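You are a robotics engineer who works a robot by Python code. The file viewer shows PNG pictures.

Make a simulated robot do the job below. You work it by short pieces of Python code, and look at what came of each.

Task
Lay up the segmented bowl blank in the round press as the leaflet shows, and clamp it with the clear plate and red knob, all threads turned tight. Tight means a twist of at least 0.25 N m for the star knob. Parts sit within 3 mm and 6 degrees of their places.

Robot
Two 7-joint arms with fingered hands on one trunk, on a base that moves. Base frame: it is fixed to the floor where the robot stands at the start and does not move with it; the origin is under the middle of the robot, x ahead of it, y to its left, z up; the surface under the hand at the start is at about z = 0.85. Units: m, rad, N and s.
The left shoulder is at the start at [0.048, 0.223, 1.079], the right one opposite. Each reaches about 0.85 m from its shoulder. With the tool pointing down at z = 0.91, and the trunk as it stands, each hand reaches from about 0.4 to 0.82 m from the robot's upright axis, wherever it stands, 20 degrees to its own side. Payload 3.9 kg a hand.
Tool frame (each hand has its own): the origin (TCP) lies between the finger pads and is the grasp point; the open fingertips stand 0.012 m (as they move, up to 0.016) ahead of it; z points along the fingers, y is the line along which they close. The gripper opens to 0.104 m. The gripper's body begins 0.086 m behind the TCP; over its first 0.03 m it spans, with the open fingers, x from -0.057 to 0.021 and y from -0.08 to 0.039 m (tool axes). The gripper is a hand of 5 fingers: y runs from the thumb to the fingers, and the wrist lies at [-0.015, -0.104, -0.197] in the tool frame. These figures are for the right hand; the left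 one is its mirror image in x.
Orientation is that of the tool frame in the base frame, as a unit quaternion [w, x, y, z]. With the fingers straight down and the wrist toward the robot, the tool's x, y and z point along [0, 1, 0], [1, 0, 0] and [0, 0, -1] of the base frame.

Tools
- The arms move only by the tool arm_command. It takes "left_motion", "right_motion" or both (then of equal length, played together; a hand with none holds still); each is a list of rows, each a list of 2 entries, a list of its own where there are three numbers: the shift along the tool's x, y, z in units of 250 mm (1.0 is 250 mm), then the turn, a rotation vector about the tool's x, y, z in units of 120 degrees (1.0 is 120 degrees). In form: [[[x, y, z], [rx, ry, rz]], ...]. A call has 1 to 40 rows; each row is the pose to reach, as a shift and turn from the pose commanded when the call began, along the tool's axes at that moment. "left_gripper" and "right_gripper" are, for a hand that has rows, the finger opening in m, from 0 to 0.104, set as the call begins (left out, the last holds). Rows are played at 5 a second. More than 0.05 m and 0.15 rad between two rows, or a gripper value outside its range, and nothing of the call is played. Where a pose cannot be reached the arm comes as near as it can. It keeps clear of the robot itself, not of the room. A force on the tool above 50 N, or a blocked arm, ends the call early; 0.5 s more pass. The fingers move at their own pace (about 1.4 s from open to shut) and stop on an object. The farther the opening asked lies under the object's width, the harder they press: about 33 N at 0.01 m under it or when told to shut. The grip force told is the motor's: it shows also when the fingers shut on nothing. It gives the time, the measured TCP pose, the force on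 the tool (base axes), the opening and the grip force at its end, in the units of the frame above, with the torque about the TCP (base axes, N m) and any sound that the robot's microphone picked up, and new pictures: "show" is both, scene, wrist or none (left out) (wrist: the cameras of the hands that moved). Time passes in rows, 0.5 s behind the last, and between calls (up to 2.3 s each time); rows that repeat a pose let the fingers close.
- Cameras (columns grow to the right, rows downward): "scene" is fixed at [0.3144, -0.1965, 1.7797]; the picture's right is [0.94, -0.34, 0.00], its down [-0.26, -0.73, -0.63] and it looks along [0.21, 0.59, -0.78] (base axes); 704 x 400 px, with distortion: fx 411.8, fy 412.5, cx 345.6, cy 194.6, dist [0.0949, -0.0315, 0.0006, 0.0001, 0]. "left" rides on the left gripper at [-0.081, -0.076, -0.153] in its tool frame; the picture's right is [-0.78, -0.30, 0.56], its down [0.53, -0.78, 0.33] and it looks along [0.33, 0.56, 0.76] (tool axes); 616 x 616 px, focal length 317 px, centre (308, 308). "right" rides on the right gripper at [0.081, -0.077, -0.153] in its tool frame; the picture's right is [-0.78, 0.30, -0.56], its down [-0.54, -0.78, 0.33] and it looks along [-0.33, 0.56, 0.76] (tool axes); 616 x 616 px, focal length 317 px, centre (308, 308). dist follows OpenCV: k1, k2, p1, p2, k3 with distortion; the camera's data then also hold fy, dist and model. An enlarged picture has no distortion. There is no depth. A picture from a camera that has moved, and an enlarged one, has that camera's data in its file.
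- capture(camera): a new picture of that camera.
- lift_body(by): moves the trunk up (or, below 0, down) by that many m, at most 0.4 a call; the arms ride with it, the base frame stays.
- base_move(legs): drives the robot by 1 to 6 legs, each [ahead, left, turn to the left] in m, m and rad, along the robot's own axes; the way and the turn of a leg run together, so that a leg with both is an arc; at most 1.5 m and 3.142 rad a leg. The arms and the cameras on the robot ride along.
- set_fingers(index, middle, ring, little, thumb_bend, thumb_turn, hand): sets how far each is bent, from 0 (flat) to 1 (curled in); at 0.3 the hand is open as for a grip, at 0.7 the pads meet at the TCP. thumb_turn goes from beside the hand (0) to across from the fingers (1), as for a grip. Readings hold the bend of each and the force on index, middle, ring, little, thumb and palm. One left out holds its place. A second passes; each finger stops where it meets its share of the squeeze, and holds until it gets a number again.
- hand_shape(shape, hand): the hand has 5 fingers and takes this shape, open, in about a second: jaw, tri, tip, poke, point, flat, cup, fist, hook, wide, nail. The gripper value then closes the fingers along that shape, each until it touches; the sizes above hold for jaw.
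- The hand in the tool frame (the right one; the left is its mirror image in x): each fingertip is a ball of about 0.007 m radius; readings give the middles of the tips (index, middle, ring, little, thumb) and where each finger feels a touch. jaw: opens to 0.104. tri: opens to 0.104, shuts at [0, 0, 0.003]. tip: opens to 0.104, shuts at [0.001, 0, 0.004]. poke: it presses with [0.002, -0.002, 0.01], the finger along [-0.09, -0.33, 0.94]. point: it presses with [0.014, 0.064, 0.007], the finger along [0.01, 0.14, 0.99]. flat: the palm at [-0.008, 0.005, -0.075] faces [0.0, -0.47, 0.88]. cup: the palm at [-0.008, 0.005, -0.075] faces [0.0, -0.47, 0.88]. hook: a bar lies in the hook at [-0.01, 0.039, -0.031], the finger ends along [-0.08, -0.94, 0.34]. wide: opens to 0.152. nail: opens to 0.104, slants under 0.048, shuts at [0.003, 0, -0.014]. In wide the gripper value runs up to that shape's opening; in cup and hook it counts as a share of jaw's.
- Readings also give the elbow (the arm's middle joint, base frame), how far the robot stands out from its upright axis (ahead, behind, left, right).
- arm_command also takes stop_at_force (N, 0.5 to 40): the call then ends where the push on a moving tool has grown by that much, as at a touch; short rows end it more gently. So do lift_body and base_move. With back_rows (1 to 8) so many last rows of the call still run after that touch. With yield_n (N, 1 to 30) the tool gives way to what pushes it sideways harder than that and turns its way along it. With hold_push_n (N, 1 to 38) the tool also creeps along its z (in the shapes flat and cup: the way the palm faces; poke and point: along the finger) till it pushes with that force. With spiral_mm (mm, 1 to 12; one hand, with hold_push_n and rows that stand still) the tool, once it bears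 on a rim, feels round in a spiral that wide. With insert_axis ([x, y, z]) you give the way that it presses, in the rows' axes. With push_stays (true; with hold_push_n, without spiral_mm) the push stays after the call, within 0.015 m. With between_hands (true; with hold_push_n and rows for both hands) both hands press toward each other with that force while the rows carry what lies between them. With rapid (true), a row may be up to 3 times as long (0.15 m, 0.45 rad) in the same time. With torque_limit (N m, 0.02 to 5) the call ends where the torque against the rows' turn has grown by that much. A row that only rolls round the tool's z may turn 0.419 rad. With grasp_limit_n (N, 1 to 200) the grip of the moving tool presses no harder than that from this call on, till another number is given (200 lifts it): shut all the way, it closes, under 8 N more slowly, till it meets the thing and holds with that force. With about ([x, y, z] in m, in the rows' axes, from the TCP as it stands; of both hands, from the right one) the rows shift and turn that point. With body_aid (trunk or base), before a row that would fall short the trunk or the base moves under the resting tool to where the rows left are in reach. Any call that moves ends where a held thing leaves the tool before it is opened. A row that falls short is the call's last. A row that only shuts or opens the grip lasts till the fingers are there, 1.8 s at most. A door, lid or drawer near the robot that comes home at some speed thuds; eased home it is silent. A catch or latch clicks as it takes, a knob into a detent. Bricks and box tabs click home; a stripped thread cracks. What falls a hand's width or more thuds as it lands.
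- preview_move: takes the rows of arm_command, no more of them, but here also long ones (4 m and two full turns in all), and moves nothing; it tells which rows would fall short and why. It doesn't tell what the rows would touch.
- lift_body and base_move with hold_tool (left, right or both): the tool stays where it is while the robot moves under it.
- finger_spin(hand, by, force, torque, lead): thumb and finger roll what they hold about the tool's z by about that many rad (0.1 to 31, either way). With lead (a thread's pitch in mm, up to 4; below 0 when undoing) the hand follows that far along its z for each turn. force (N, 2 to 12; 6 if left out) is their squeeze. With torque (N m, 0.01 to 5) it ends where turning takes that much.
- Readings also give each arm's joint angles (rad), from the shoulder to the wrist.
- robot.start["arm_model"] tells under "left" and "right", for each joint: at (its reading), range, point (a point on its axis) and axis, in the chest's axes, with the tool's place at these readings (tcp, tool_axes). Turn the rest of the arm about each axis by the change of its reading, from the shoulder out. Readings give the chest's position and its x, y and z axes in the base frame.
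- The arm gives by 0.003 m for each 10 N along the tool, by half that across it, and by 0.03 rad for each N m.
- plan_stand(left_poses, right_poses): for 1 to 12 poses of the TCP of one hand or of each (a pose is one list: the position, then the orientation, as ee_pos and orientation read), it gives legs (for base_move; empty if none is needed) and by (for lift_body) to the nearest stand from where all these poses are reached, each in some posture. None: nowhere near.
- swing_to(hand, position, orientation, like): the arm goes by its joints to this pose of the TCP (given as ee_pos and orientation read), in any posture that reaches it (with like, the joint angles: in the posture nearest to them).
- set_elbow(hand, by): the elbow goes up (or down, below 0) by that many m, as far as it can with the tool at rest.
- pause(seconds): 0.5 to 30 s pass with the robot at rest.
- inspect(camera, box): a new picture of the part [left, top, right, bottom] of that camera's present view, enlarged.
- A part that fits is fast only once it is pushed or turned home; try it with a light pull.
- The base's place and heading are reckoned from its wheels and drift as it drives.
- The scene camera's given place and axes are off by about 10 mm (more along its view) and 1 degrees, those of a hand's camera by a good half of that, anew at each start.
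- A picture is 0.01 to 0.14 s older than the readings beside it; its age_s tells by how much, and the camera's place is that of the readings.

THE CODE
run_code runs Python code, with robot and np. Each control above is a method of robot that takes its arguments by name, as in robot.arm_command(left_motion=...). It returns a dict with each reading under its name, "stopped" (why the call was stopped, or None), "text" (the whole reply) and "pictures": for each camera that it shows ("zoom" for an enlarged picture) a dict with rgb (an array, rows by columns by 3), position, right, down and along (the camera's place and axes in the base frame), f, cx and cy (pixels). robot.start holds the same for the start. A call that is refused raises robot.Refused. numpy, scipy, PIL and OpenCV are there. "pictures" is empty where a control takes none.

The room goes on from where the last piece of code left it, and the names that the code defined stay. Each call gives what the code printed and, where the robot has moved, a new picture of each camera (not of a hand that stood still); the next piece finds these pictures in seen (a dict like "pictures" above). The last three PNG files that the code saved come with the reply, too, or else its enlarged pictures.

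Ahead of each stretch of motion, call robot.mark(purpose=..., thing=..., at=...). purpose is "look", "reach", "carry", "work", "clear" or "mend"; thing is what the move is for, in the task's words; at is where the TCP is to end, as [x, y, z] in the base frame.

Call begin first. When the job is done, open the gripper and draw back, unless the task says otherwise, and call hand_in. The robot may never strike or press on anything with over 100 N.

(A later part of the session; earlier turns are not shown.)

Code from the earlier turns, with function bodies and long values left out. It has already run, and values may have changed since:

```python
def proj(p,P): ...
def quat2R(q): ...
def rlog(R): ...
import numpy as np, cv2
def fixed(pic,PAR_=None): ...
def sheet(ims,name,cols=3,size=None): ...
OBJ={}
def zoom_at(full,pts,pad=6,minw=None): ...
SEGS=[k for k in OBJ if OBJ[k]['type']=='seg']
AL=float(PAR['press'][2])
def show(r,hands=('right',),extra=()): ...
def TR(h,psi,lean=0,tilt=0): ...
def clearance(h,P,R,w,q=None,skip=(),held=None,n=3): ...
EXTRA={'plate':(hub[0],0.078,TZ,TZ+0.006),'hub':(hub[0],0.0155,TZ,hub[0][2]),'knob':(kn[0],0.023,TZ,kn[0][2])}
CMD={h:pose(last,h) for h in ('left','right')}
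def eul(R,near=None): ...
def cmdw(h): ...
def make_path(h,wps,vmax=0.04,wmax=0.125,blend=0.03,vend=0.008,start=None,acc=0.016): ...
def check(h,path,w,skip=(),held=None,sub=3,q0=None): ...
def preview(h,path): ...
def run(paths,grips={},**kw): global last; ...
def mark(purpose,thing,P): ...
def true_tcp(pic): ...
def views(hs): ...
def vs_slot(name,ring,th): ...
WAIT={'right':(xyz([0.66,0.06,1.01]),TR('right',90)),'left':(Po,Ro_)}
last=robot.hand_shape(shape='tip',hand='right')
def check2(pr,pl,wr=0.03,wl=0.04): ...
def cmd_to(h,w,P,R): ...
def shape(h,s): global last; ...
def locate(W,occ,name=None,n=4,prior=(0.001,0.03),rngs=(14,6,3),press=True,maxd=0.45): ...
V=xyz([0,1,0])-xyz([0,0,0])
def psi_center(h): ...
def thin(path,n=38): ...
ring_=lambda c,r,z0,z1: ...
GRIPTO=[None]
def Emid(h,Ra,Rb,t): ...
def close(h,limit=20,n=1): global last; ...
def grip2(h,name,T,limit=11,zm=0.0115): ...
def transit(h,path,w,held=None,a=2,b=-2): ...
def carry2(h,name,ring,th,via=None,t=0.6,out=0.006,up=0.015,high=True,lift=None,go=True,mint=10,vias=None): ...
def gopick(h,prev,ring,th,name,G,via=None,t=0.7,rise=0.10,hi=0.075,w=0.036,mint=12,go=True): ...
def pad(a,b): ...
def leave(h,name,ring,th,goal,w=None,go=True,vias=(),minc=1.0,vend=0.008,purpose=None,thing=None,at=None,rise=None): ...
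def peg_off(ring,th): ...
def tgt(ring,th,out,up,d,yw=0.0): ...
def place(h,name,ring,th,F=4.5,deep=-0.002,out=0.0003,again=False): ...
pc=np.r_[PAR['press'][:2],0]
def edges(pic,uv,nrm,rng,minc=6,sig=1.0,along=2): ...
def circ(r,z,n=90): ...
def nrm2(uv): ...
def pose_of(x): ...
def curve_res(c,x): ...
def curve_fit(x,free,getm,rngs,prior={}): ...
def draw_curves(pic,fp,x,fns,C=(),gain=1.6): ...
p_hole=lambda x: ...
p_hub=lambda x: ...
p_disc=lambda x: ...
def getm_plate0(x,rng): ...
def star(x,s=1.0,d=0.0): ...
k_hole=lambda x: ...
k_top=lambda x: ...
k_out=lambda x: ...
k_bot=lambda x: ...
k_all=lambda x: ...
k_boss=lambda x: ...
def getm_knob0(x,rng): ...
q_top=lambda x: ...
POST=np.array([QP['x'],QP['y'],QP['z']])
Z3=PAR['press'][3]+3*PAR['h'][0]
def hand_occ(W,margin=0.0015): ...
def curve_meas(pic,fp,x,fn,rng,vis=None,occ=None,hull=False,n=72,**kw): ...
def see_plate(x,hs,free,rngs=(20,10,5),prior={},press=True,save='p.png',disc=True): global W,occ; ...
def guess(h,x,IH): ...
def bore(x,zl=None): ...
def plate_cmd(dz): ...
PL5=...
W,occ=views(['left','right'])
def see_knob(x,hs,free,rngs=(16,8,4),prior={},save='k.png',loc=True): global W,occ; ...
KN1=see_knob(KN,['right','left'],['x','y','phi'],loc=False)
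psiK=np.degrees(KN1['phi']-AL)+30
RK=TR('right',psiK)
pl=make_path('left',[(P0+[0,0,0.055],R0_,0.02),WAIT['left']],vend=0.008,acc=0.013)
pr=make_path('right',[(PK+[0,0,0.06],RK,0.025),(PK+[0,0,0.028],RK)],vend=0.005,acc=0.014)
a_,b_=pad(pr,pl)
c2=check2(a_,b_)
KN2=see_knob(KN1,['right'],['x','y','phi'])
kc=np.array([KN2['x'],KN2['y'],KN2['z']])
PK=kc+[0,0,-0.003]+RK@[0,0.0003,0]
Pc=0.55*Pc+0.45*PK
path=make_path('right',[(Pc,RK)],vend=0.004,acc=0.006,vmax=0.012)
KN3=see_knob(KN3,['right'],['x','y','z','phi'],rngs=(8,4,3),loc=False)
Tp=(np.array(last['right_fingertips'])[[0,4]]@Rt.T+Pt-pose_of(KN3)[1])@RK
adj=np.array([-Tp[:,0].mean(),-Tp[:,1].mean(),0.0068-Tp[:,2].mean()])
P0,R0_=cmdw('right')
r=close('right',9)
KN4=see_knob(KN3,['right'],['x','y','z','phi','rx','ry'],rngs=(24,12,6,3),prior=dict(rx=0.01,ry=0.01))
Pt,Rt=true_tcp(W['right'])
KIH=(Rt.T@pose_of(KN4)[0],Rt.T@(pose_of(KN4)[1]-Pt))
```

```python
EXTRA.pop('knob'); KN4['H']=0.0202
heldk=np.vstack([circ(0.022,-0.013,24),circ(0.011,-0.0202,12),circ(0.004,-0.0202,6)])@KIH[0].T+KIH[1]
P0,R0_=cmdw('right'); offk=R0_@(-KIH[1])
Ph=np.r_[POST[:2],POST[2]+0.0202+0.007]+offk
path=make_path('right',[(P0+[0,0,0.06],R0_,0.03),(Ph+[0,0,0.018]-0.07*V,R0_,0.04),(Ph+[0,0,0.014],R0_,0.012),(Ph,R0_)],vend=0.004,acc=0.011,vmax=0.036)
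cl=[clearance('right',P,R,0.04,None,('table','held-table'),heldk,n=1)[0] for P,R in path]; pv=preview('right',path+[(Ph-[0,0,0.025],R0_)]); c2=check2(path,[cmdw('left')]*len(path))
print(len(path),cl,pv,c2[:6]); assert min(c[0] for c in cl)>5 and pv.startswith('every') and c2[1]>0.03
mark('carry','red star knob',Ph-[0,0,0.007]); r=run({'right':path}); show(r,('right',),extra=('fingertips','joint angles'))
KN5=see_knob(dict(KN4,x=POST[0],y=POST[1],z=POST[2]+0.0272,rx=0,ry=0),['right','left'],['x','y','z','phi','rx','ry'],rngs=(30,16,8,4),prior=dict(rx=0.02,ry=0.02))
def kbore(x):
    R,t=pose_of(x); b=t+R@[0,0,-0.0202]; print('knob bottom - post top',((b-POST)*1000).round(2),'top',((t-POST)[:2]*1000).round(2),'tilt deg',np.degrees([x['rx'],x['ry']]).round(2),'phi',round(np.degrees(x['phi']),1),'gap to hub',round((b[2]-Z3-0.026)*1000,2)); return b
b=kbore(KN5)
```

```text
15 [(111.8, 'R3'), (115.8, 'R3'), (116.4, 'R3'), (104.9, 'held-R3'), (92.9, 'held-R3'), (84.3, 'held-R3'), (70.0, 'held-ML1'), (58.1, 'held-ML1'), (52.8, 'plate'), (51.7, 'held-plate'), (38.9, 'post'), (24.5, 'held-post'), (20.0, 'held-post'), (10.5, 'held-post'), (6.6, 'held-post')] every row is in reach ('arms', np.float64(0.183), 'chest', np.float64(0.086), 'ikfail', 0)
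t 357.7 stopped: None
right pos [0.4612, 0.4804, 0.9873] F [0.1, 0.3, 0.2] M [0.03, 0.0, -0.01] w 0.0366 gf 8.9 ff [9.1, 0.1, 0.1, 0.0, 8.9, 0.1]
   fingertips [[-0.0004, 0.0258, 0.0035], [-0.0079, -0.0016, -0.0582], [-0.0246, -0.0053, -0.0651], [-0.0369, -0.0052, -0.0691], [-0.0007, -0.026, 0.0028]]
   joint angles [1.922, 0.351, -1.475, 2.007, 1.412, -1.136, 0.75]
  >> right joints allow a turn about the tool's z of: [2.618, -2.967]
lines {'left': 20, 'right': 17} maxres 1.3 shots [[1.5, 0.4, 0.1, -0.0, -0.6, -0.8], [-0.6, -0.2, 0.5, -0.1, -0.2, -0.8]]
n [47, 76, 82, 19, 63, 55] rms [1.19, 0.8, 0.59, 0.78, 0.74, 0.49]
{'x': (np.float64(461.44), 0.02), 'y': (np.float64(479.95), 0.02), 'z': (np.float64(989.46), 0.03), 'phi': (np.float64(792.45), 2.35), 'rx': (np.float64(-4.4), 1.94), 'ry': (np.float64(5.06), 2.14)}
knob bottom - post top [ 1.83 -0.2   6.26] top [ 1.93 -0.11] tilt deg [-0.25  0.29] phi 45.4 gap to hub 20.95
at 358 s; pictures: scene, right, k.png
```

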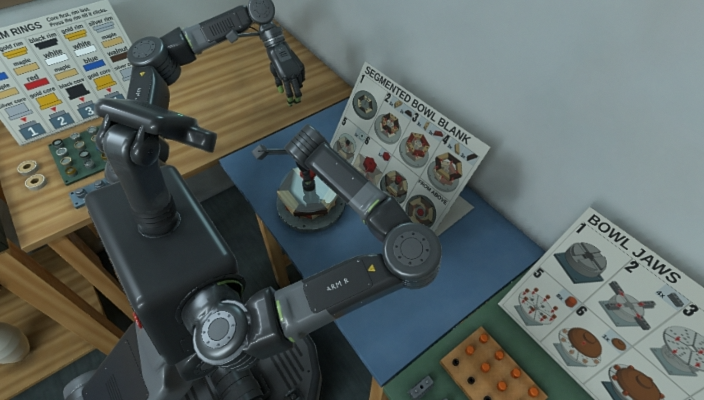

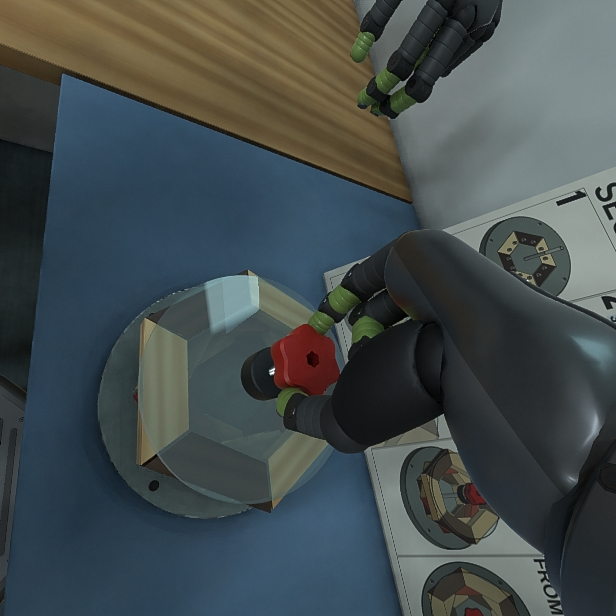

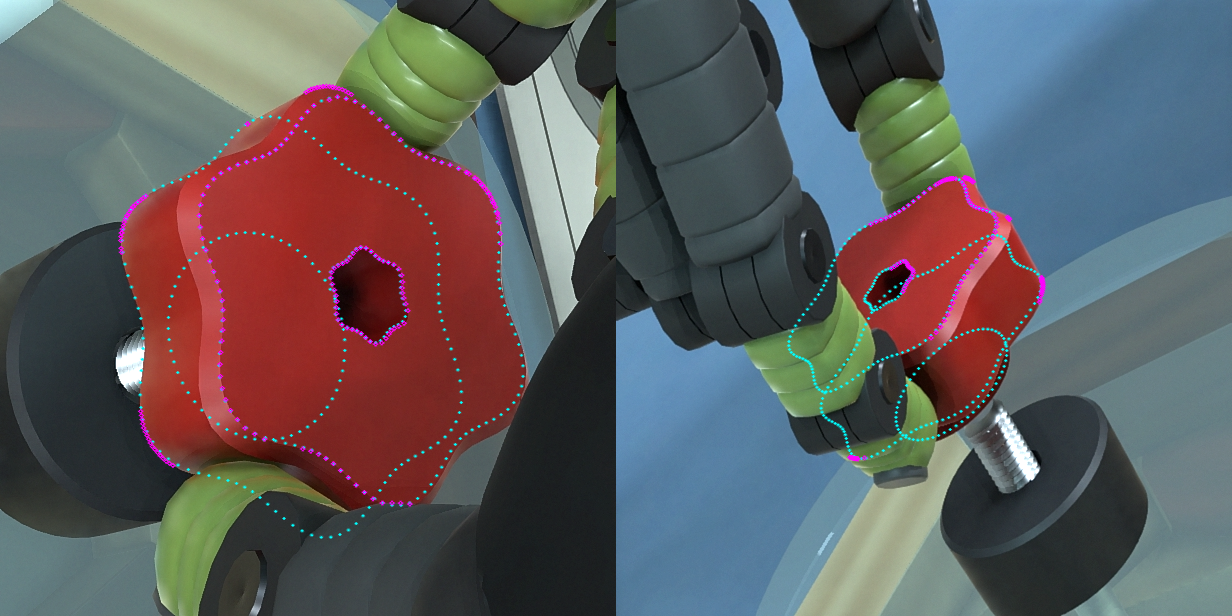

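```python
P0,R0_=cmdw('right')
def knob_cmd(dz): return np.r_[POST[:2],POST[2]+dz]+(P0-b), R0_
path=[knob_cmd(d) for d in (0.0045,0.003,0.0015,0.0,-0.0015,-0.003,-0.0045,-0.006,-0.0075)]
r=run({'right':path},stop_at_force=4); show(r,('right',),extra=('fingertips',))
zg=KN5['z']+(r['right_ee_pos'][2]-0.9873)
KN6=see_knob(dict(KN5,x=POST[0],y=POST[1],z=zg),['right','left'],['x','y','z','phi','rx','ry'],rngs=(30,16,8,4),prior=dict(rx=0.03,ry=0.03)); b6=kbore(KN6)
Pt,Rt=true_tcp(W['right']); print('tcp-axis',(Pt-POST)*1000,np.degrees(rlog(Rt@RK.T)))
```

```text
t 360.0 stopped: None
right pos [0.46, 0.4799, 0.9723] F [1.1, 0.1, 0.6] M [0.01, -0.03, 0.03] w 0.0374 gf 4.3 ff [4.5, 0.0, 0.1, 0.0, 4.0, 0.1]
   fingertips [[-0.0004, 0.0258, 0.0035], [-0.0079, -0.0016, -0.0582], [-0.0246, -0.0053, -0.0651], [-0.0368, -0.0058, -0.0695], [-0.0007, -0.026, 0.0028]]
  >> right joints allow a turn about the tool's z of: [2.443, -3.316]
lines {'left': 20, 'right': 15} maxres 1.3 shots [[0.9, 0.4, -0.3, 0.1, -0.4, -0.8], [0.1, -0.0, 0.7, -0.4, 0.3, 0.1]]
n [48, 74, 61, 16, 69, 53] rms [0.79, 0.87, 0.42, 0.62, 0.42, 0.27]
{'x': (np.float64(458.75), 0.02), 'y': (np.float64(480.35), 0.02), 'z': (np.float64(975.67), 0.03), 'phi': (np.float64(802.38), 2.21), 'rx': (np.float64(-17.78), 1.71), 'ry': (np.float64(-27.59), 1.9)}
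knob bottom - post top [-0.2  -0.08 -7.52] top [-0.76  0.28] tilt deg [-1.02 -1.58] phi 46.0 gap to hub 7.17
tcp-axis [-3.15847909 -0.3855804  10.50189717] [-0.02762112 -0.16144548 -0.5976456 ]
at 360 s; pictures: scene, right, k.png
```

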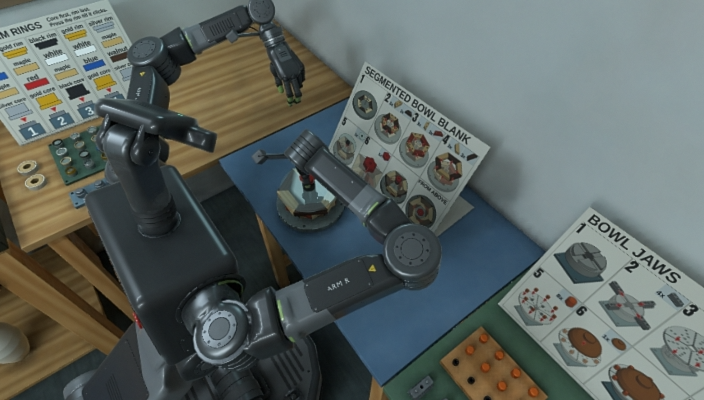

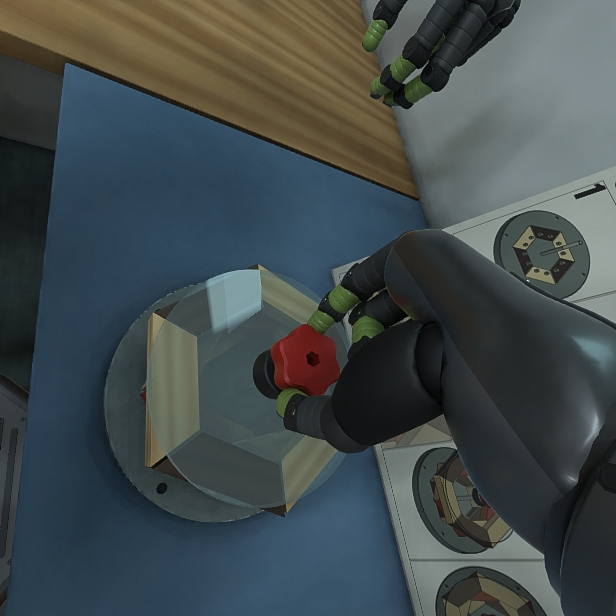

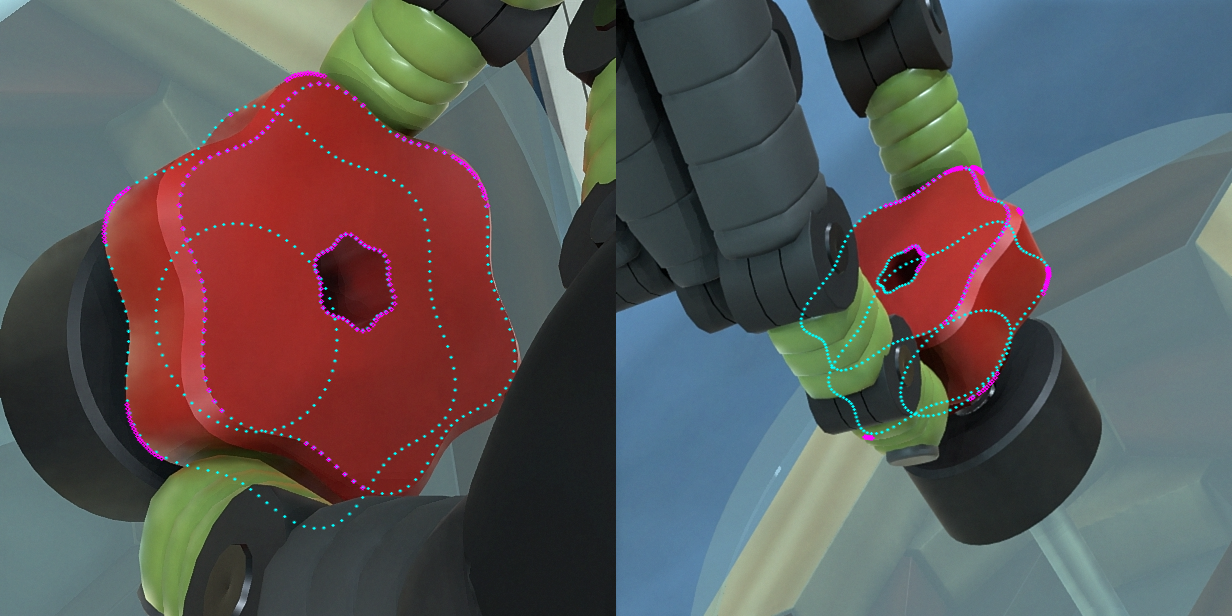

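```python
print(Rt.T@(pose_of(KN6)[1]-Pt)*1000,(cmdw('right')[0]-POST)*1000)
P0,R0_=cmdw('right'); lat=np.r_[(POST-Pt)[:2]*0.5,0]
path=[(P0+lat*min(1,(i+1)/2)-[0,0,0.0015*(i+1)],R0_) for i in range(6)]
r=run({'right':path},stop_at_force=3.5); show(r,('right',),extra=('fingertips',))
zg=KN6['z']+(r['right_ee_pos'][2]-0.9723)
KN7=see_knob(dict(KN6,x=POST[0],y=POST[1],z=zg),['right','left'],['x','y','z','phi','rx','ry'],rngs=(30,16,8,4),prior=dict(rx=0.03,ry=0.03)); b7=kbore(KN7)
Pt,Rt=true_tcp(W['right']); print('tcp-axis',(Pt-POST)*1000,np.degrees(rlog(Rt@RK.T)),Rt.T@(pose_of(KN7)[1]-Pt)*1000)
```

```text
[-2.12191186  1.31408392 -2.1617865 ] [-2.77355084 -0.28156701 10.07099303]
t 361.3 stopped: stopped in row 4 (right hand): the force on the tool changed by as much as was asked; the commanded pose now lies on the row's line, as far along as the tool got
right pos [0.4604, 0.48, 0.9717] F [-0.6, -1.6, 2.2] M [0.01, -0.01, 0.02] w 0.0363 gf 5.1 ff [5.4, 0.0, 0.1, 0.0, 6.1, 0.0]
   fingertips [[-0.0004, 0.0258, 0.0035], [-0.0082, -0.002, -0.0574], [-0.0246, -0.0053, -0.0651], [-0.0368, -0.0058, -0.0695], [-0.0007, -0.026, 0.0028]]
  >> right joints allow a turn about the tool's z of: [2.443, -3.316]
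  >> stopped in row 4 (right hand): the force on the tool changed by as much as was asked; the commanded pose now lies on the row's line, as far along as the tool got
lines {'left': 20, 'right': 16} maxres 1.2 shots [[0.8, 0.6, 0.0, 0.1, -0.3, -0.7], [0.3, 0.4, 1.0, -0.9, 0.2, 0.1]]
n [48, 77, 81, 20, 50, 57] rms [0.72, 0.78, 0.34, 0.53, 0.4, 0.37]
{'x': (np.float64(459.52), 0.02), 'y': (np.float64(480.2), 0.02), 'z': (np.float64(974.6), 0.03), 'phi': (np.float64(803.48), 2.01), 'rx': (np.float64(4.65), 1.62), 'ry': (np.float64(2.67), 1.77)}
knob bottom - post top [-0.04  0.23 -8.6 ] top [0.01 0.13] tilt deg [0.27 0.15] phi 46.0 gap to hub 6.09
tcp-axis [-1.67499381  0.1905327   8.93177675] [-0.06598459 -0.05726288 -0.59029034] [-1.63817373  0.4144219  -2.66390346]
at 361 s; pictures: scene, k.png
```

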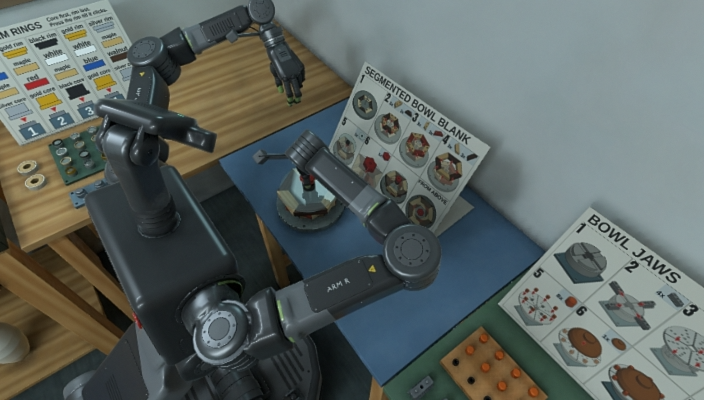

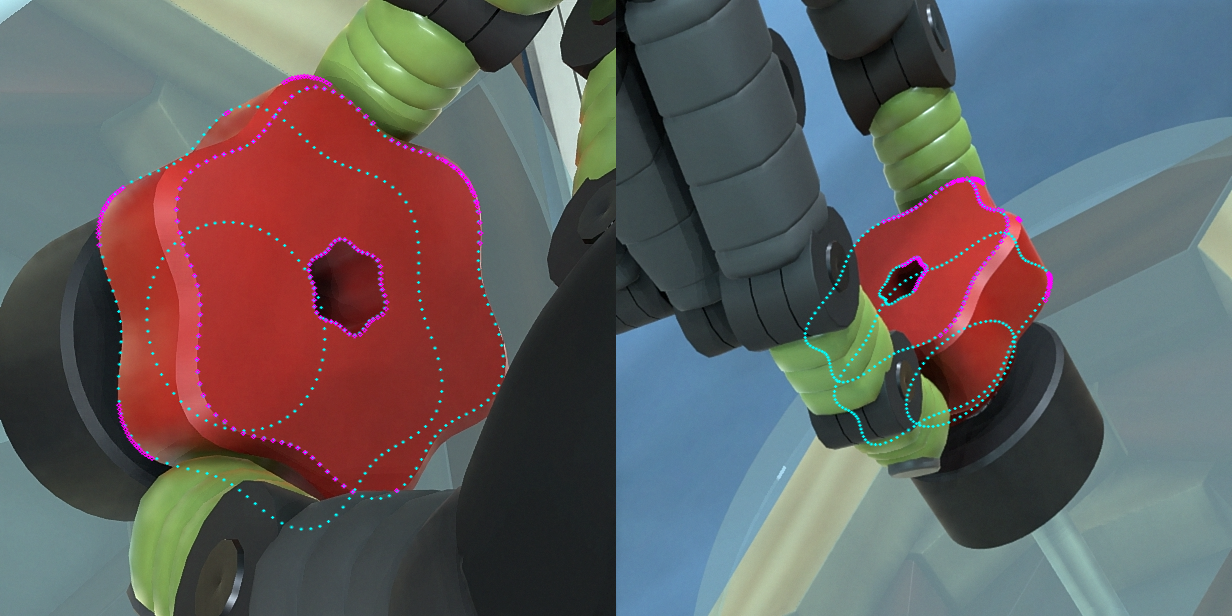

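```python
def spin(by,**kw):
    global last
    z0=last['right_ee_pos'][2]
    r=robot.finger_spin(hand='right',by=by,**kw); last=r; p,R=CMD['right']; CMD['right']=(np.array(p)+[0,0,r['right_ee_pos'][2]-z0],R)
    show(r,('right',),extra=('fingertips','orientation','joint angles')); return r
mark('work','red star knob',np.r_[POST[:2],Z3+0.026+0.0202-0.003])
r=spin(6.3,force=7,torque=0.35,lead=1.25)
```

```text
t 381.8 stopped: None
right pos [0.4611, 0.4795, 0.9694] F [0.2, -0.5, -0.4] M [0.0, 0.01, -0.03] w 0.0421 gf 0.0 ff [0.1, 0.0, 0.1, 0.1, 0.0, 0.0]
   fingertips [[0.0056, 0.0298, 0.0034], [-0.0071, -0.0031, -0.05], [-0.025, -0.0057, -0.0578], [-0.0375, -0.0075, -0.0638], [-0.0065, -0.0299, 0.004]]
   orientation [0.001, 0.144, 0.99, 0.0]
   joint angles [1.894, 0.349, -1.497, 2.023, 1.365, -1.122, 0.77]
  >> fingers rolled: 6.266
  >> strokes: 10
at 382 s; pictures: scene, right
```

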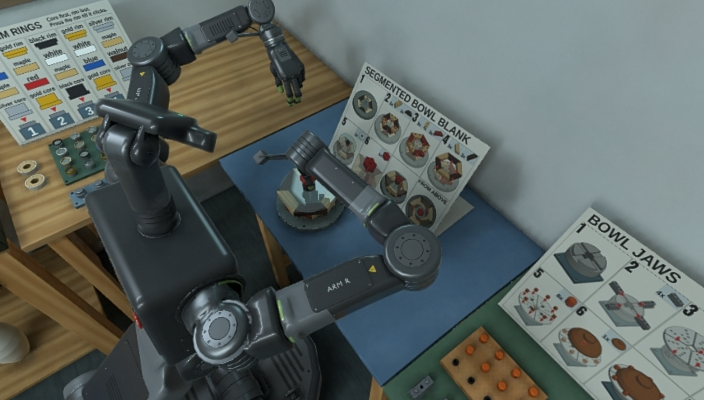

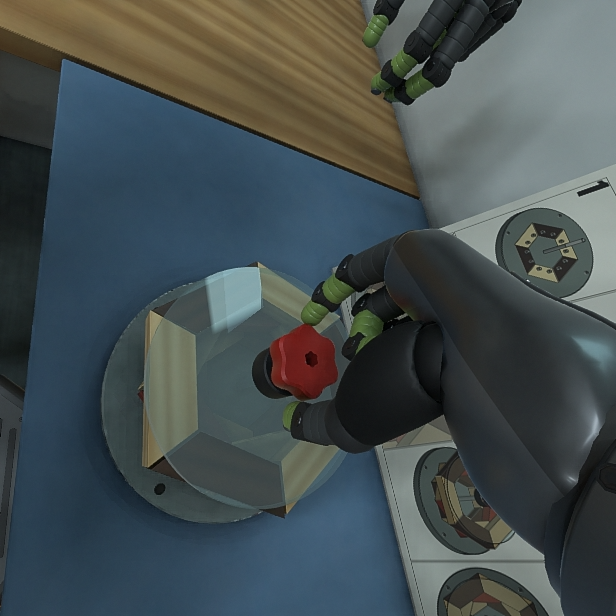

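```python
def knob_now(x,dz=0.0):
    global W,occ
    W,occ=views(['left','right']); locate(W,occ,None); oc=hand_occ(W); x=dict(x,x=POST[0],y=POST[1],z=x['z']+dz,rx=0,ry=0)
    z=zoom_at(W['right'],k_all(x)[::20]*[1.2,1.2,1]+pose_of(x)[1]); fp=fixed(z); best=None
    for ph in np.radians(np.arange(0,60,4)):
        y=dict(x,phi=ph); R,t=pose_of(y); P=k_top(y)@R.T+t; uv=proj(fp,P); N=nrm2(uv)
        m,ok,bb=edges(z,uv,N,6); sc=np.sum(bb*ok*~oc(P,np.array(fp['position'])))
        P=k_out(y)@R.T+t; uv=proj(fp,P); N=nrm2(uv); m,ok,bb=edges(z,uv,N,6); sc+=np.sum(bb*ok*~oc(P,np.array(fp['position'])))
        if best is None or sc>best[0]: best=(sc,ph)
    x=see_knob(dict(x,phi=best[1]),['right','left'],['x','y','z','phi','rx','ry'],rngs=(24,14,8,4),prior=dict(rx=0.01,ry=0.01),loc=False); kbore(x)
    Pt,Rt=true_tcp(W['right']); print('knob top in tool',(Rt.T@(pose_of(x)[1]-Pt)*1000).round(1))
    return x
KN8=knob_now(KN7,-0.00125)
```

```text
lines {'left': 21, 'right': 17} maxres 2.6 shots [[1.0, 0.0, -0.4, 0.0, -0.3, -0.7], [-0.7, 0.3, 1.2, -0.8, -0.3, -0.1]]
n [48, 81, 92, 24, 53, 57] rms [0.74, 1.09, 0.52, 0.54, 0.5, 0.32]
{'x': (np.float64(459.52), 0.02), 'y': (np.float64(480.18), 0.02), 'z': (np.float64(972.91), 0.02), 'phi': (np.float64(731.93), 2.08), 'rx': (np.float64(4.08), 1.67), 'ry': (np.float64(0.48), 1.66)}
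knob bottom - post top [  0.     0.2  -10.29] top [0.01 0.11] tilt deg [0.23 0.03] phi 41.9 gap to hub 4.4
knob top in tool [-1.1  0.6 -2.4]
at 382 s; pictures: k.png
```

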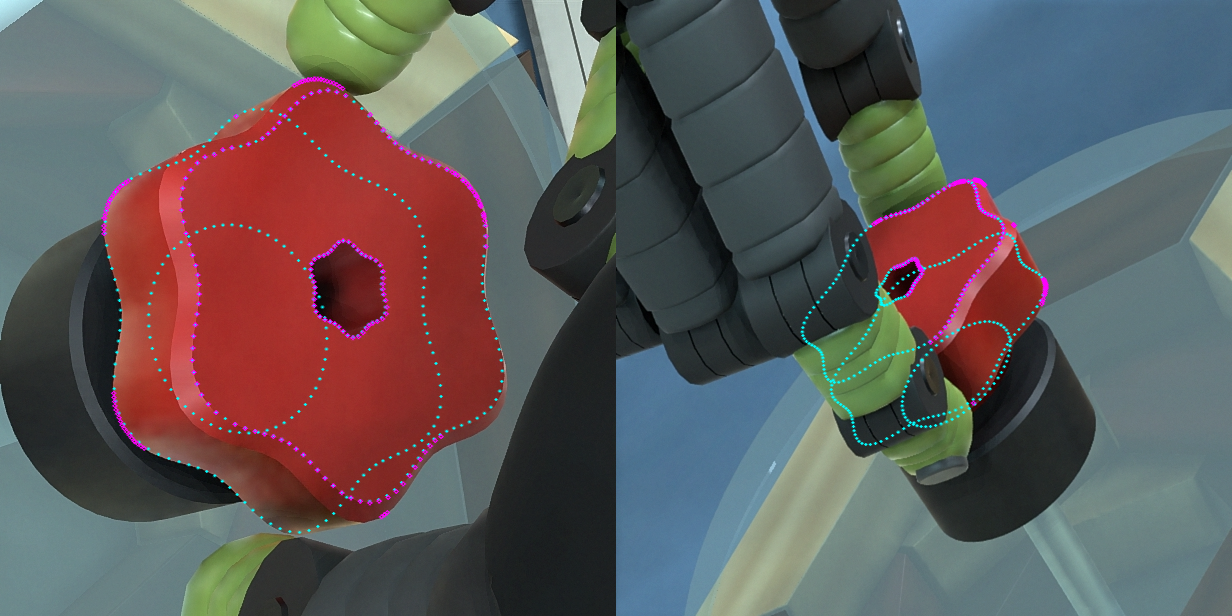

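```python
r=spin(19,force=7,torque=0.38,lead=1.7)
KN9=knob_now(KN8,-0.0042)
```

```text
t 447.2 stopped: the grip shut on nothing
right pos [0.4691, 0.5031, 0.9634] F [-1.1, 2.8, -0.2] M [-0.01, 0.04, -0.04] w 0.003 gf 9.0 ff [0.0, 0.0, 0.0, 0.1, 0.0, 0.1]
   fingertips [[0.002, -0.0035, 0.0018], [-0.0085, -0.0012, -0.0573], [-0.0249, -0.0057, -0.0649], [-0.0369, -0.0061, -0.0697], [0.002, -0.0138, 0.002]]
   orientation [-0.005, 0.698, 0.716, 0.004]
   joint angles [2.028, -0.058, -1.609, 1.806, 1.319, -1.754, 2.077]
  >> fingers rolled: 16.057
  >> strokes: 23
  >> stopped: the grip shut on nothing
lines {'left': 21, 'right': 16} maxres 3.5 shots [[0.7, 0.1, 0.2, -0.1, -0.4, -1.0], [-0.9, -0.1, 0.6, 0.2, -0.4, 0.7]]
n [0, 10, 2, 26, 22, 17] rms [None, 0.19, 0.61, 0.56, 0.57, 1.09]
{'x': (np.float64(459.25), 0.08), 'y': (np.float64(481.0), 0.12), 'z': (np.float64(969.6), 0.1), 'phi': (np.float64(451.26), 7.88), 'rx': (np.float64(-2.31), 4.24), 'ry': (np.float64(39.17), 9.01)}
knob bottom - post top [ -1.05   0.89 -13.58] top [-0.26  0.93] tilt deg [-0.13  2.24] phi 25.9 gap to hub 1.1
knob top in tool [-23.9  -8.1  -5.3]
at 447 s; pictures: scene, right, k.png
```

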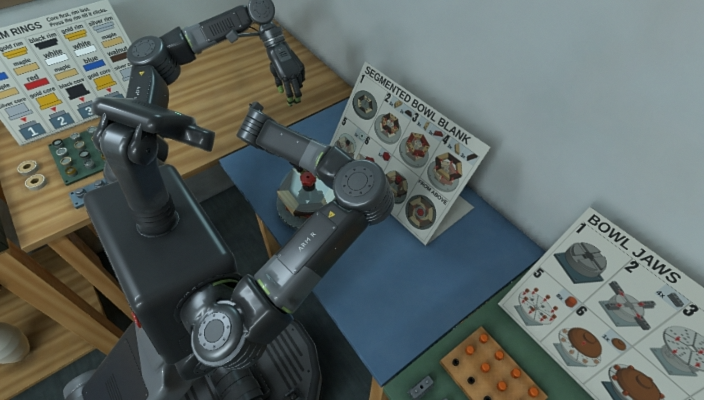

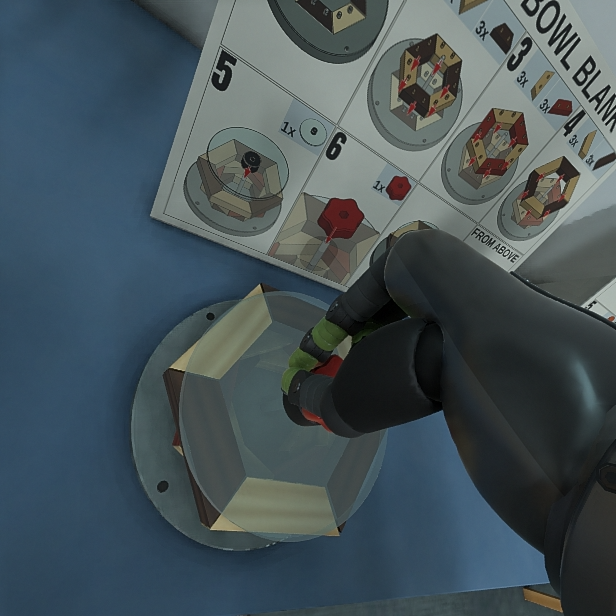

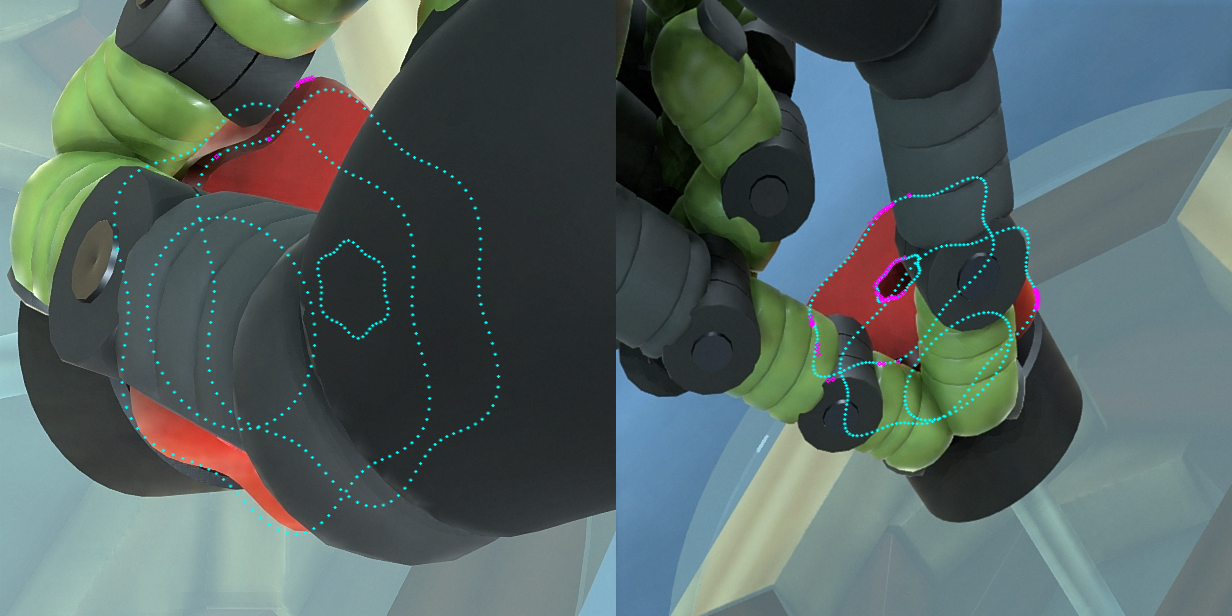

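```python
print(r['text'][-1500:])
ims=[]
for k in ('left','right'):
    z=zoom_at(W[k],ring_(pc,0.045,0.93,0.975)); ims.append(np.clip(z['rgb']*1.5,0,255).astype(np.uint8))
    z=zoom_at(W[k],ring_(pc,0.095,0.86,0.95)); ims.append(np.clip(z['rgb']*1.5,0,255).astype(np.uint8))
sheet(ims,'a.png',2,size=750)
for nm in SEGS:
    if OBJ[nm]['slot'][0]==3: print(nm, vs_slot(nm,*OBJ[nm]['slot']))
```

```text
91, 0.133, 0.0]
left_ft_force: [0.9, -0.7, 0.1]
left_mean force: [-0.44, 0.04, 0.14]
left_moment: [0.03, 0.05, 0.02]
left_grip_width: 0.0468
left_gripper_force: 0.0
left_shape: tri
left_bend: [0.51, 0.51, 0.95, 0.96, 0.53, 1.0]
left_finger forces: [0.0, 0.0, 0.0, 0.0, 0.1, 0.0]
left_fingertips: [[-0.0083, 0.0316, 0.0043], [0.0088, 0.0321, 0.0037], [0.0252, -0.0067, -0.0557], [0.0358, -0.0075, -0.062], [0.0006, -0.0314, 0.003]]
left_joint angles: [2.021, 1.066, -1.674, 1.323, 2.292, -1.602, -1.241]
left_elbow: [0.1852, 0.8322, 1.1452]
right_ee_pos: [0.4691, 0.5031, 0.9634]
right_orientation: [-0.005, 0.698, 0.716, 0.004]
right_ft_force: [-1.1, 2.8, -0.2]
right_mean force: [-1.81, 1.93, 0.24]
right_moment: [-0.01, 0.04, -0.04]
right_grip_width: 0.003
right_gripper_force: 9.0
right_shape: tip
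right_bend: [0.72, 1.0, 1.0, 1.0, 0.64, 1.0]
right_finger forces: [0.0, 0.0, 0.0, 0.1, 0.0, 0.1]
right_fingertips: [[0.002, -0.0035, 0.0018], [-0.0085, -0.0012, -0.0573], [-0.0249, -0.0057, -0.0649], [-0.0369, -0.0061, -0.0697], [0.002, -0.0138, 0.002]]
right_joint angles: [2.028, -0.058, -1.609, 1.806, 1.319, -1.754, 2.077]
right_elbow: [0.5032, 0.2135, 1.1971]
trunk travel left (down, up): [-0.209, 0.182]
robot x, y, heading: [0.1137, 0.2948, 0.277]
stands out: [0.55, 0.411, 0.567, 0.278]
chest position: [0.1196, 0.2987, 1.0926]
chest axes: [[0.9552, 0.2702, -0.1208], [-0.2725, 0.9621, -0.0028], [0.1154, 0.0356, 0.9927]]
fingers rolled: 16.057
strokes: 23
stopped: the grip shut on nothing
ML1 along 0.44 out -0.42 up 0.00 mm; roll 0.00 pitch 0.00 yaw -0.51 deg
ML2 along -0.29 out 0.91 up 0.00 mm; roll 0.00 pitch 0.00 yaw -1.11 deg
ML3 along -0.00 out 0.93 up 0.00 mm; roll 0.00 pitch 0.00 yaw 0.59 deg
WL1 along -0.14 out 1.19 up 0.00 mm; roll 0.00 pitch 0.00 yaw -0.63 deg
WL2 along -0.42 out 0.22 up 0.00 mm; roll 0.00 pitch 0.00 yaw 0.66 deg
WL3 along 0.35 out 1.21 up 0.00 mm; roll 0.00 pitch 0.00 yaw -1.18 deg
at 447 s; pictures: a.png
```

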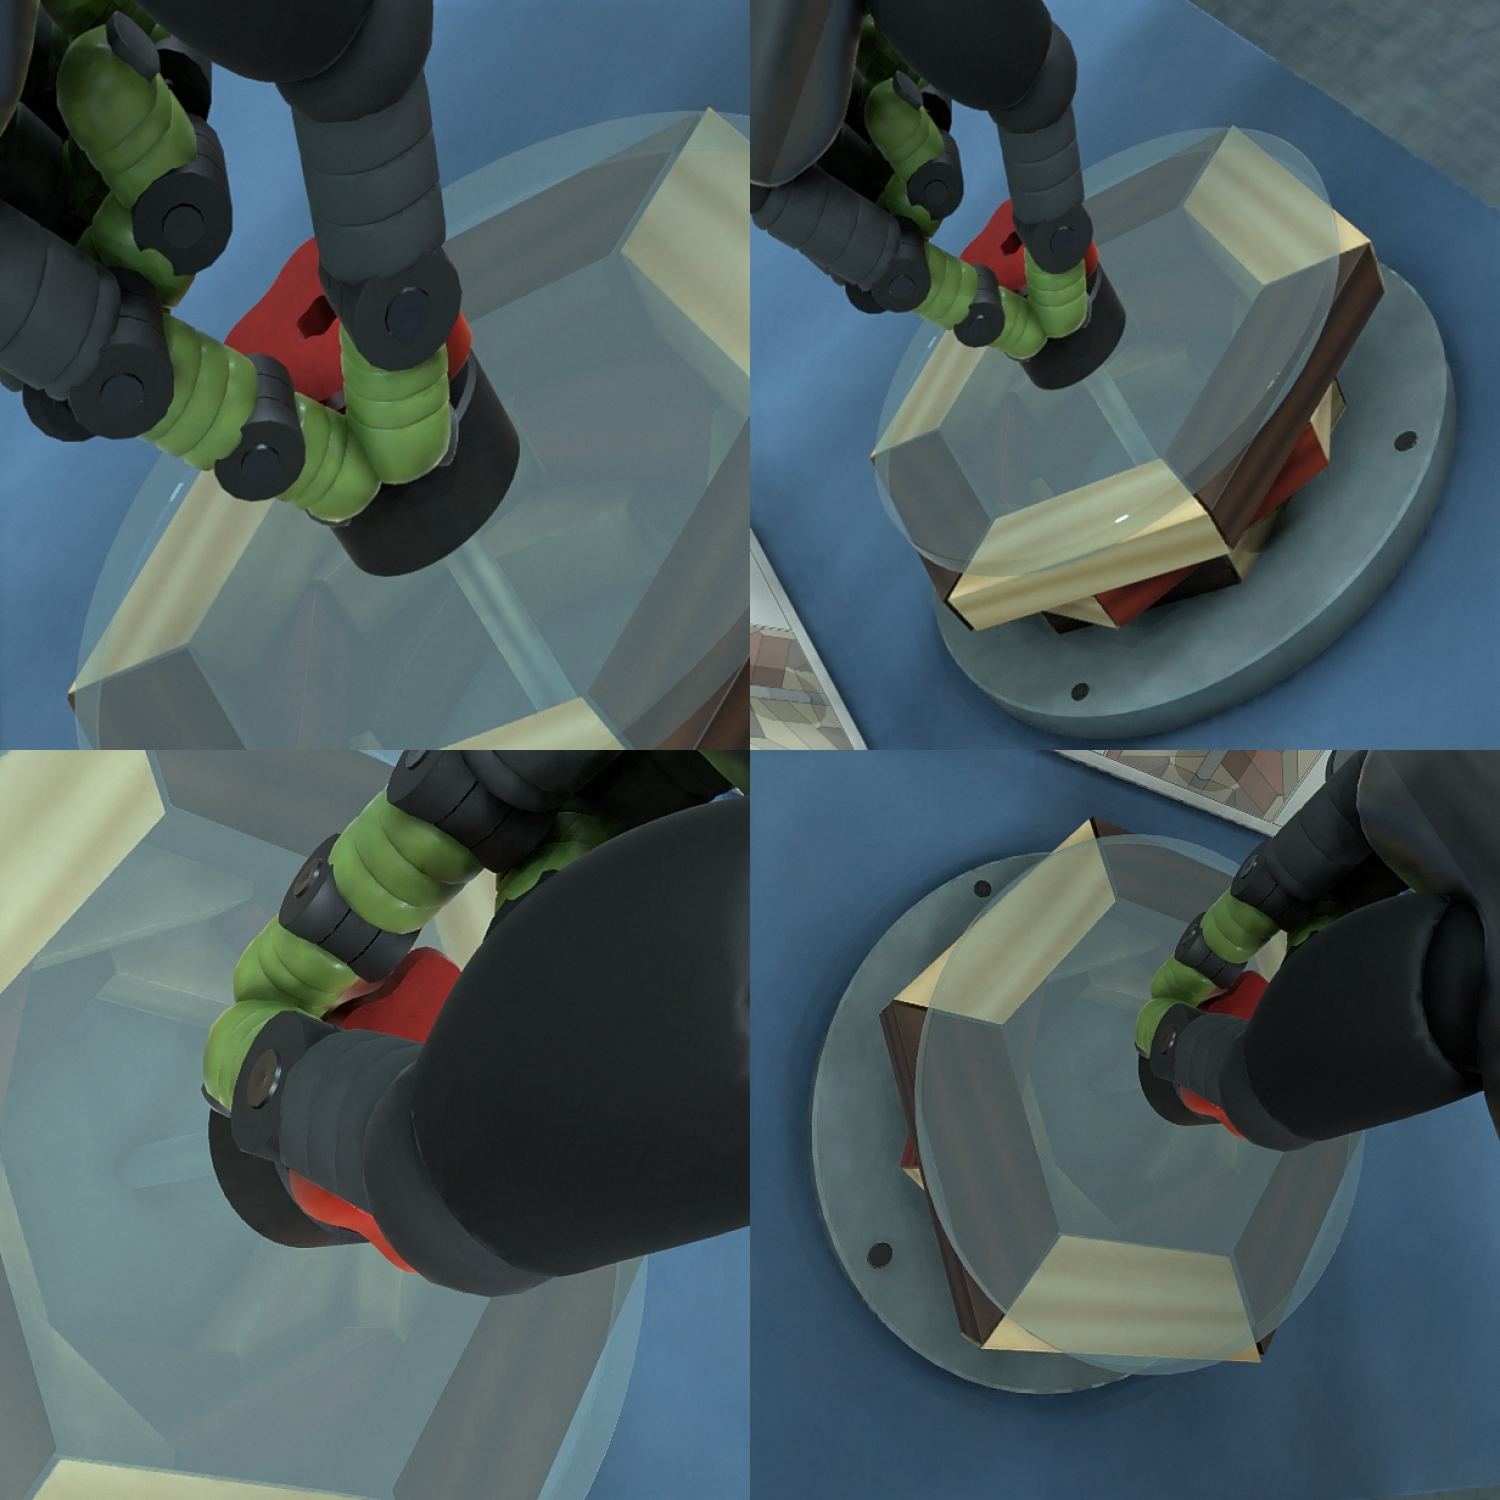

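```python
x=dict(KN8,z=0.9686,phi=KN9['phi'])
for ph in (KN9['phi'],):
    KN9=see_knob(dict(x,phi=ph),['left'],['z','phi'],rngs=(12,6,3),loc=False); kbore(KN9)
KN8l=KN8['z']; print(KN7['z'],KN8['z'],KN9['z'],np.degrees([KN7['phi'],KN8['phi'],KN9['phi']]))
PL6=see_plate(dict(PL5,rx=0,ry=0),['left'],['z'],rngs=(8,4),save='p.png'); print(PL6['z'],PL6['z']-Z3, KN9['z']-PL6['z'])
```

```text
n [25, 23, 14] rms [0.08, 0.28, 0.88]
{'z': (np.float64(969.14), 0.03), 'phi': (np.float64(524.63), 10.14)}
knob bottom - post top [  0.     0.2  -14.06] top [0.01 0.11] tilt deg [0.23 0.03] phi 30.1 gap to hub 0.63
0.974597067560868 0.9729126556630592 0.96913517055459 [46.03579551 41.93656114 30.0588123 ]
lines {'left': 23, 'right': 15} maxres 2.7 shots [[0.7, 0.3, 0.1, -0.0, -0.3, -0.9], [-1.0, -0.3, 0.3, 0.2, -0.4, 0.7]]
n [0, 40, 61] rms [None, 0.33, 0.72]
{'z': (np.float64(948.11), 0.05)}
0.9481110226613942 0.025800894645428896 0.021024147893195733
at 447 s; pictures: k.png, p.png
```

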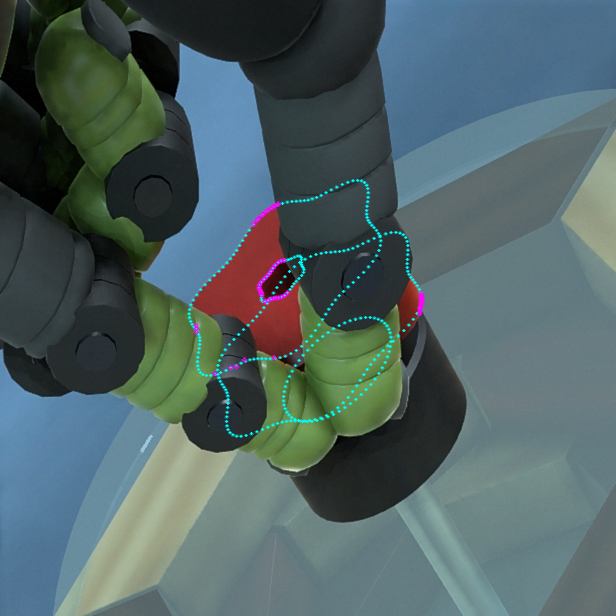

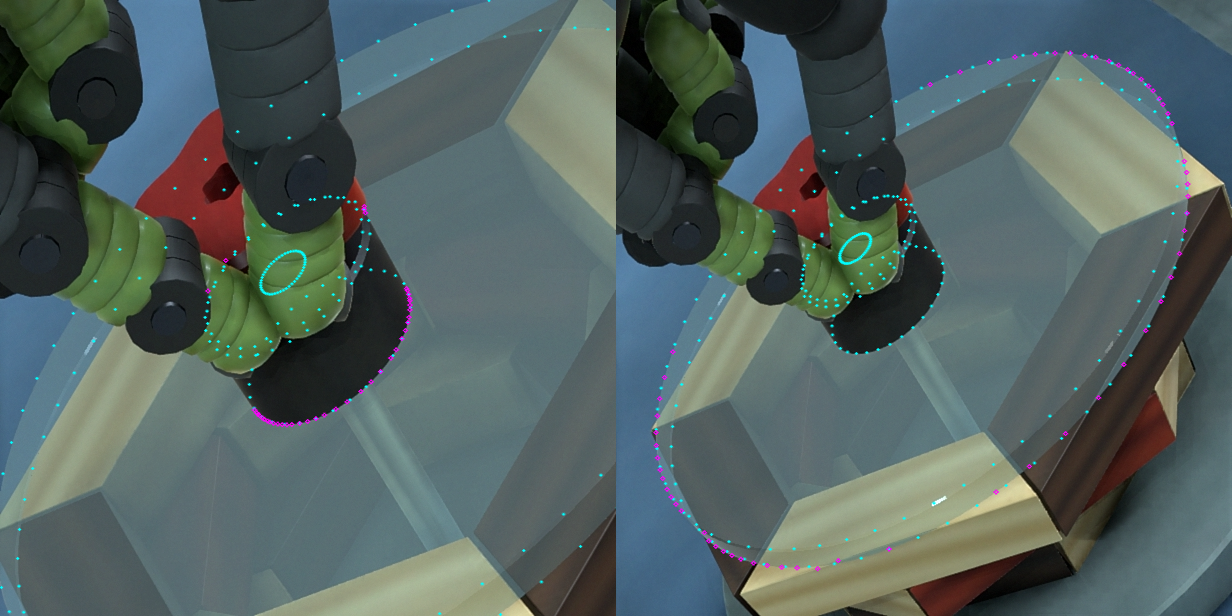

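```python
CMD['right']=(np.array(last['right_ee_pos']),quat2R(last['right_orientation']))
P0,R0_=cmdw('right'); Pt,Rt=true_tcp(W['right']); print((P0-Pt)*1000,np.degrees(eul(R0_,psi_center('right')))-[np.degrees(AL),0,0])
kt=np.r_[POST[:2],KN9['z']]; EXTRA['knob']=(kt,0.0217,kt[2]-0.014,kt[2])
psiT=np.degrees(KN9['phi']-AL)+30; RT_=TR('right',psiT); print(psiT)
PT=kt+[0,0,-0.003]-RT_@[-0.001,0.0003,0]
away=np.r_[(P0-kt)[:2],0]; away/=np.linalg.norm(away)
path=make_path('right',[(P0+0.005*away+[0,0,0.03],R0_,0.008),(PT+[0,0,0.032],RT_)],vend=0.005,acc=0.009)
print(len(path),[clearance('right',P,R,0.03,None,('table',),None,n=1)[0] for P,R in path],preview('right',path+[(PT,RT_)]+[(PT,TR('right',psiT-a)) for a in (30,60,90,110)]),check2(path,[cmdw('left')]*len(path))[:6])
```

```text
[ 0.28816365 -1.58400614 -1.08791912] [-13.82977153   0.73026948   0.07174726]
44.55471878495971
14 [(-0.8, 'knob'), (11.5, 'knob'), (16.2, 'knob'), (16.0, 'knob'), (16.5, 'knob'), (17.0, 'knob'), (17.5, 'knob'), (18.1, 'knob'), (18.2, 'knob'), (18.0, 'knob'), (18.1, 'knob'), (18.2, 'knob'), (18.3, 'knob'), (18.4, 'knob')] every row is in reach ('arms', np.float64(0.143), 'chest', np.float64(0.097), 'ikfail', 0)
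at 447 s; pictures: scene
```

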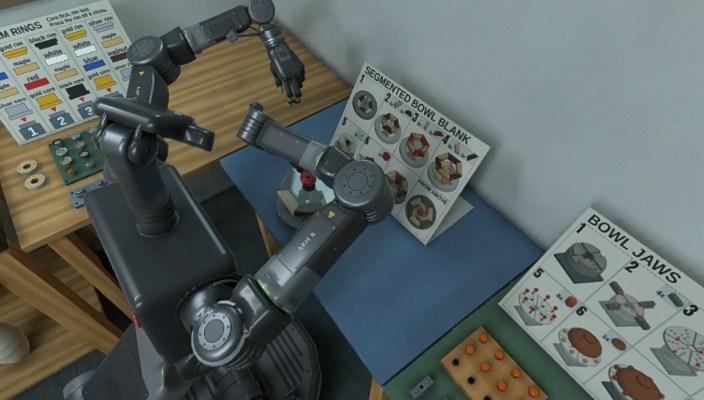

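```python
path=[(P0+0.004*away+[0,0,0.003],R0_)]+make_path('right',[(P0+0.007*away+[0,0,0.03],R0_,0.008),(PT+[0,0,0.032],RT_)],vend=0.005,acc=0.009,start=(P0+0.004*away+[0,0,0.003],R0_))
mark('mend','red star knob',PT); r=run({'right':path},{'right':0.056}); show(r,('right',))
shape('right','tri'); show(last,('right',),extra=('fingertips','joint angles'))
KN10=knob_now(KN9); Pt,Rt=true_tcp(W['right']); print((Pt-cmdw('right')[0])*1000,np.degrees(rlog(Rt@RT_.T)))
```

```text
t 450.6 stopped: None
right pos [0.4617, 0.4793, 0.9974] F [-0.5, -0.4, -0.3] M [0.02, 0.0, 0.03] w 0.0542 gf 0.1 ff [0.1, 0.0, 0.0, 0.1, 0.0, 0.0]
  >> right joints allow a turn about the tool's z of: [2.269, -3.142]
t 451.5 stopped: None
right pos [0.4619, 0.4793, 0.9973] F [0.5, 0.0, -0.2] M [0.03, 0.01, 0.05] w 0.0975 gf 0.2 ff [0.0, 0.1, 0.1, 0.1, 0.0, 0.0]
   fingertips [[0.008, 0.0581, 0.0032], [-0.0087, 0.0562, 0.004], [-0.0251, -0.0072, -0.055], [-0.0362, -0.0076, -0.0615], [0.0006, -0.0595, 0.0021]]
   joint angles [1.929, 0.3, -1.449, 2.025, 1.314, -1.288, 1.04]
lines {'left': 19, 'right': 19} maxres 0.8 shots [[0.8, 0.1, -0.4, 0.0, -0.3, -0.9], [-1.1, 0.2, 0.4, -0.0, -0.8, -0.1]]
n [48, 120, 108, 48, 117, 116] rms [0.87, 1.02, 0.9, 0.21, 0.37, 0.14]
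{'x': (np.float64(459.58), 0.01), 'y': (np.float64(480.1), 0.02), 'z': (np.float64(969.15), 0.02), 'phi': (np.float64(519.08), 1.96), 'rx': (np.float64(0.06), 1.19), 'ry': (np.float64(4.28), 1.28)}
knob bottom - post top [ -0.02   0.03 -14.05] top [0.07 0.03] tilt deg [0.   0.25] phi 29.7 gap to hub 0.64
knob top in tool [-0.8 -0.  29.7]
[0.41925885 0.28441417 0.73627398] [-0.14257363  0.0279756   0.02381396]
at 452 s; pictures: scene, right, k.png
```

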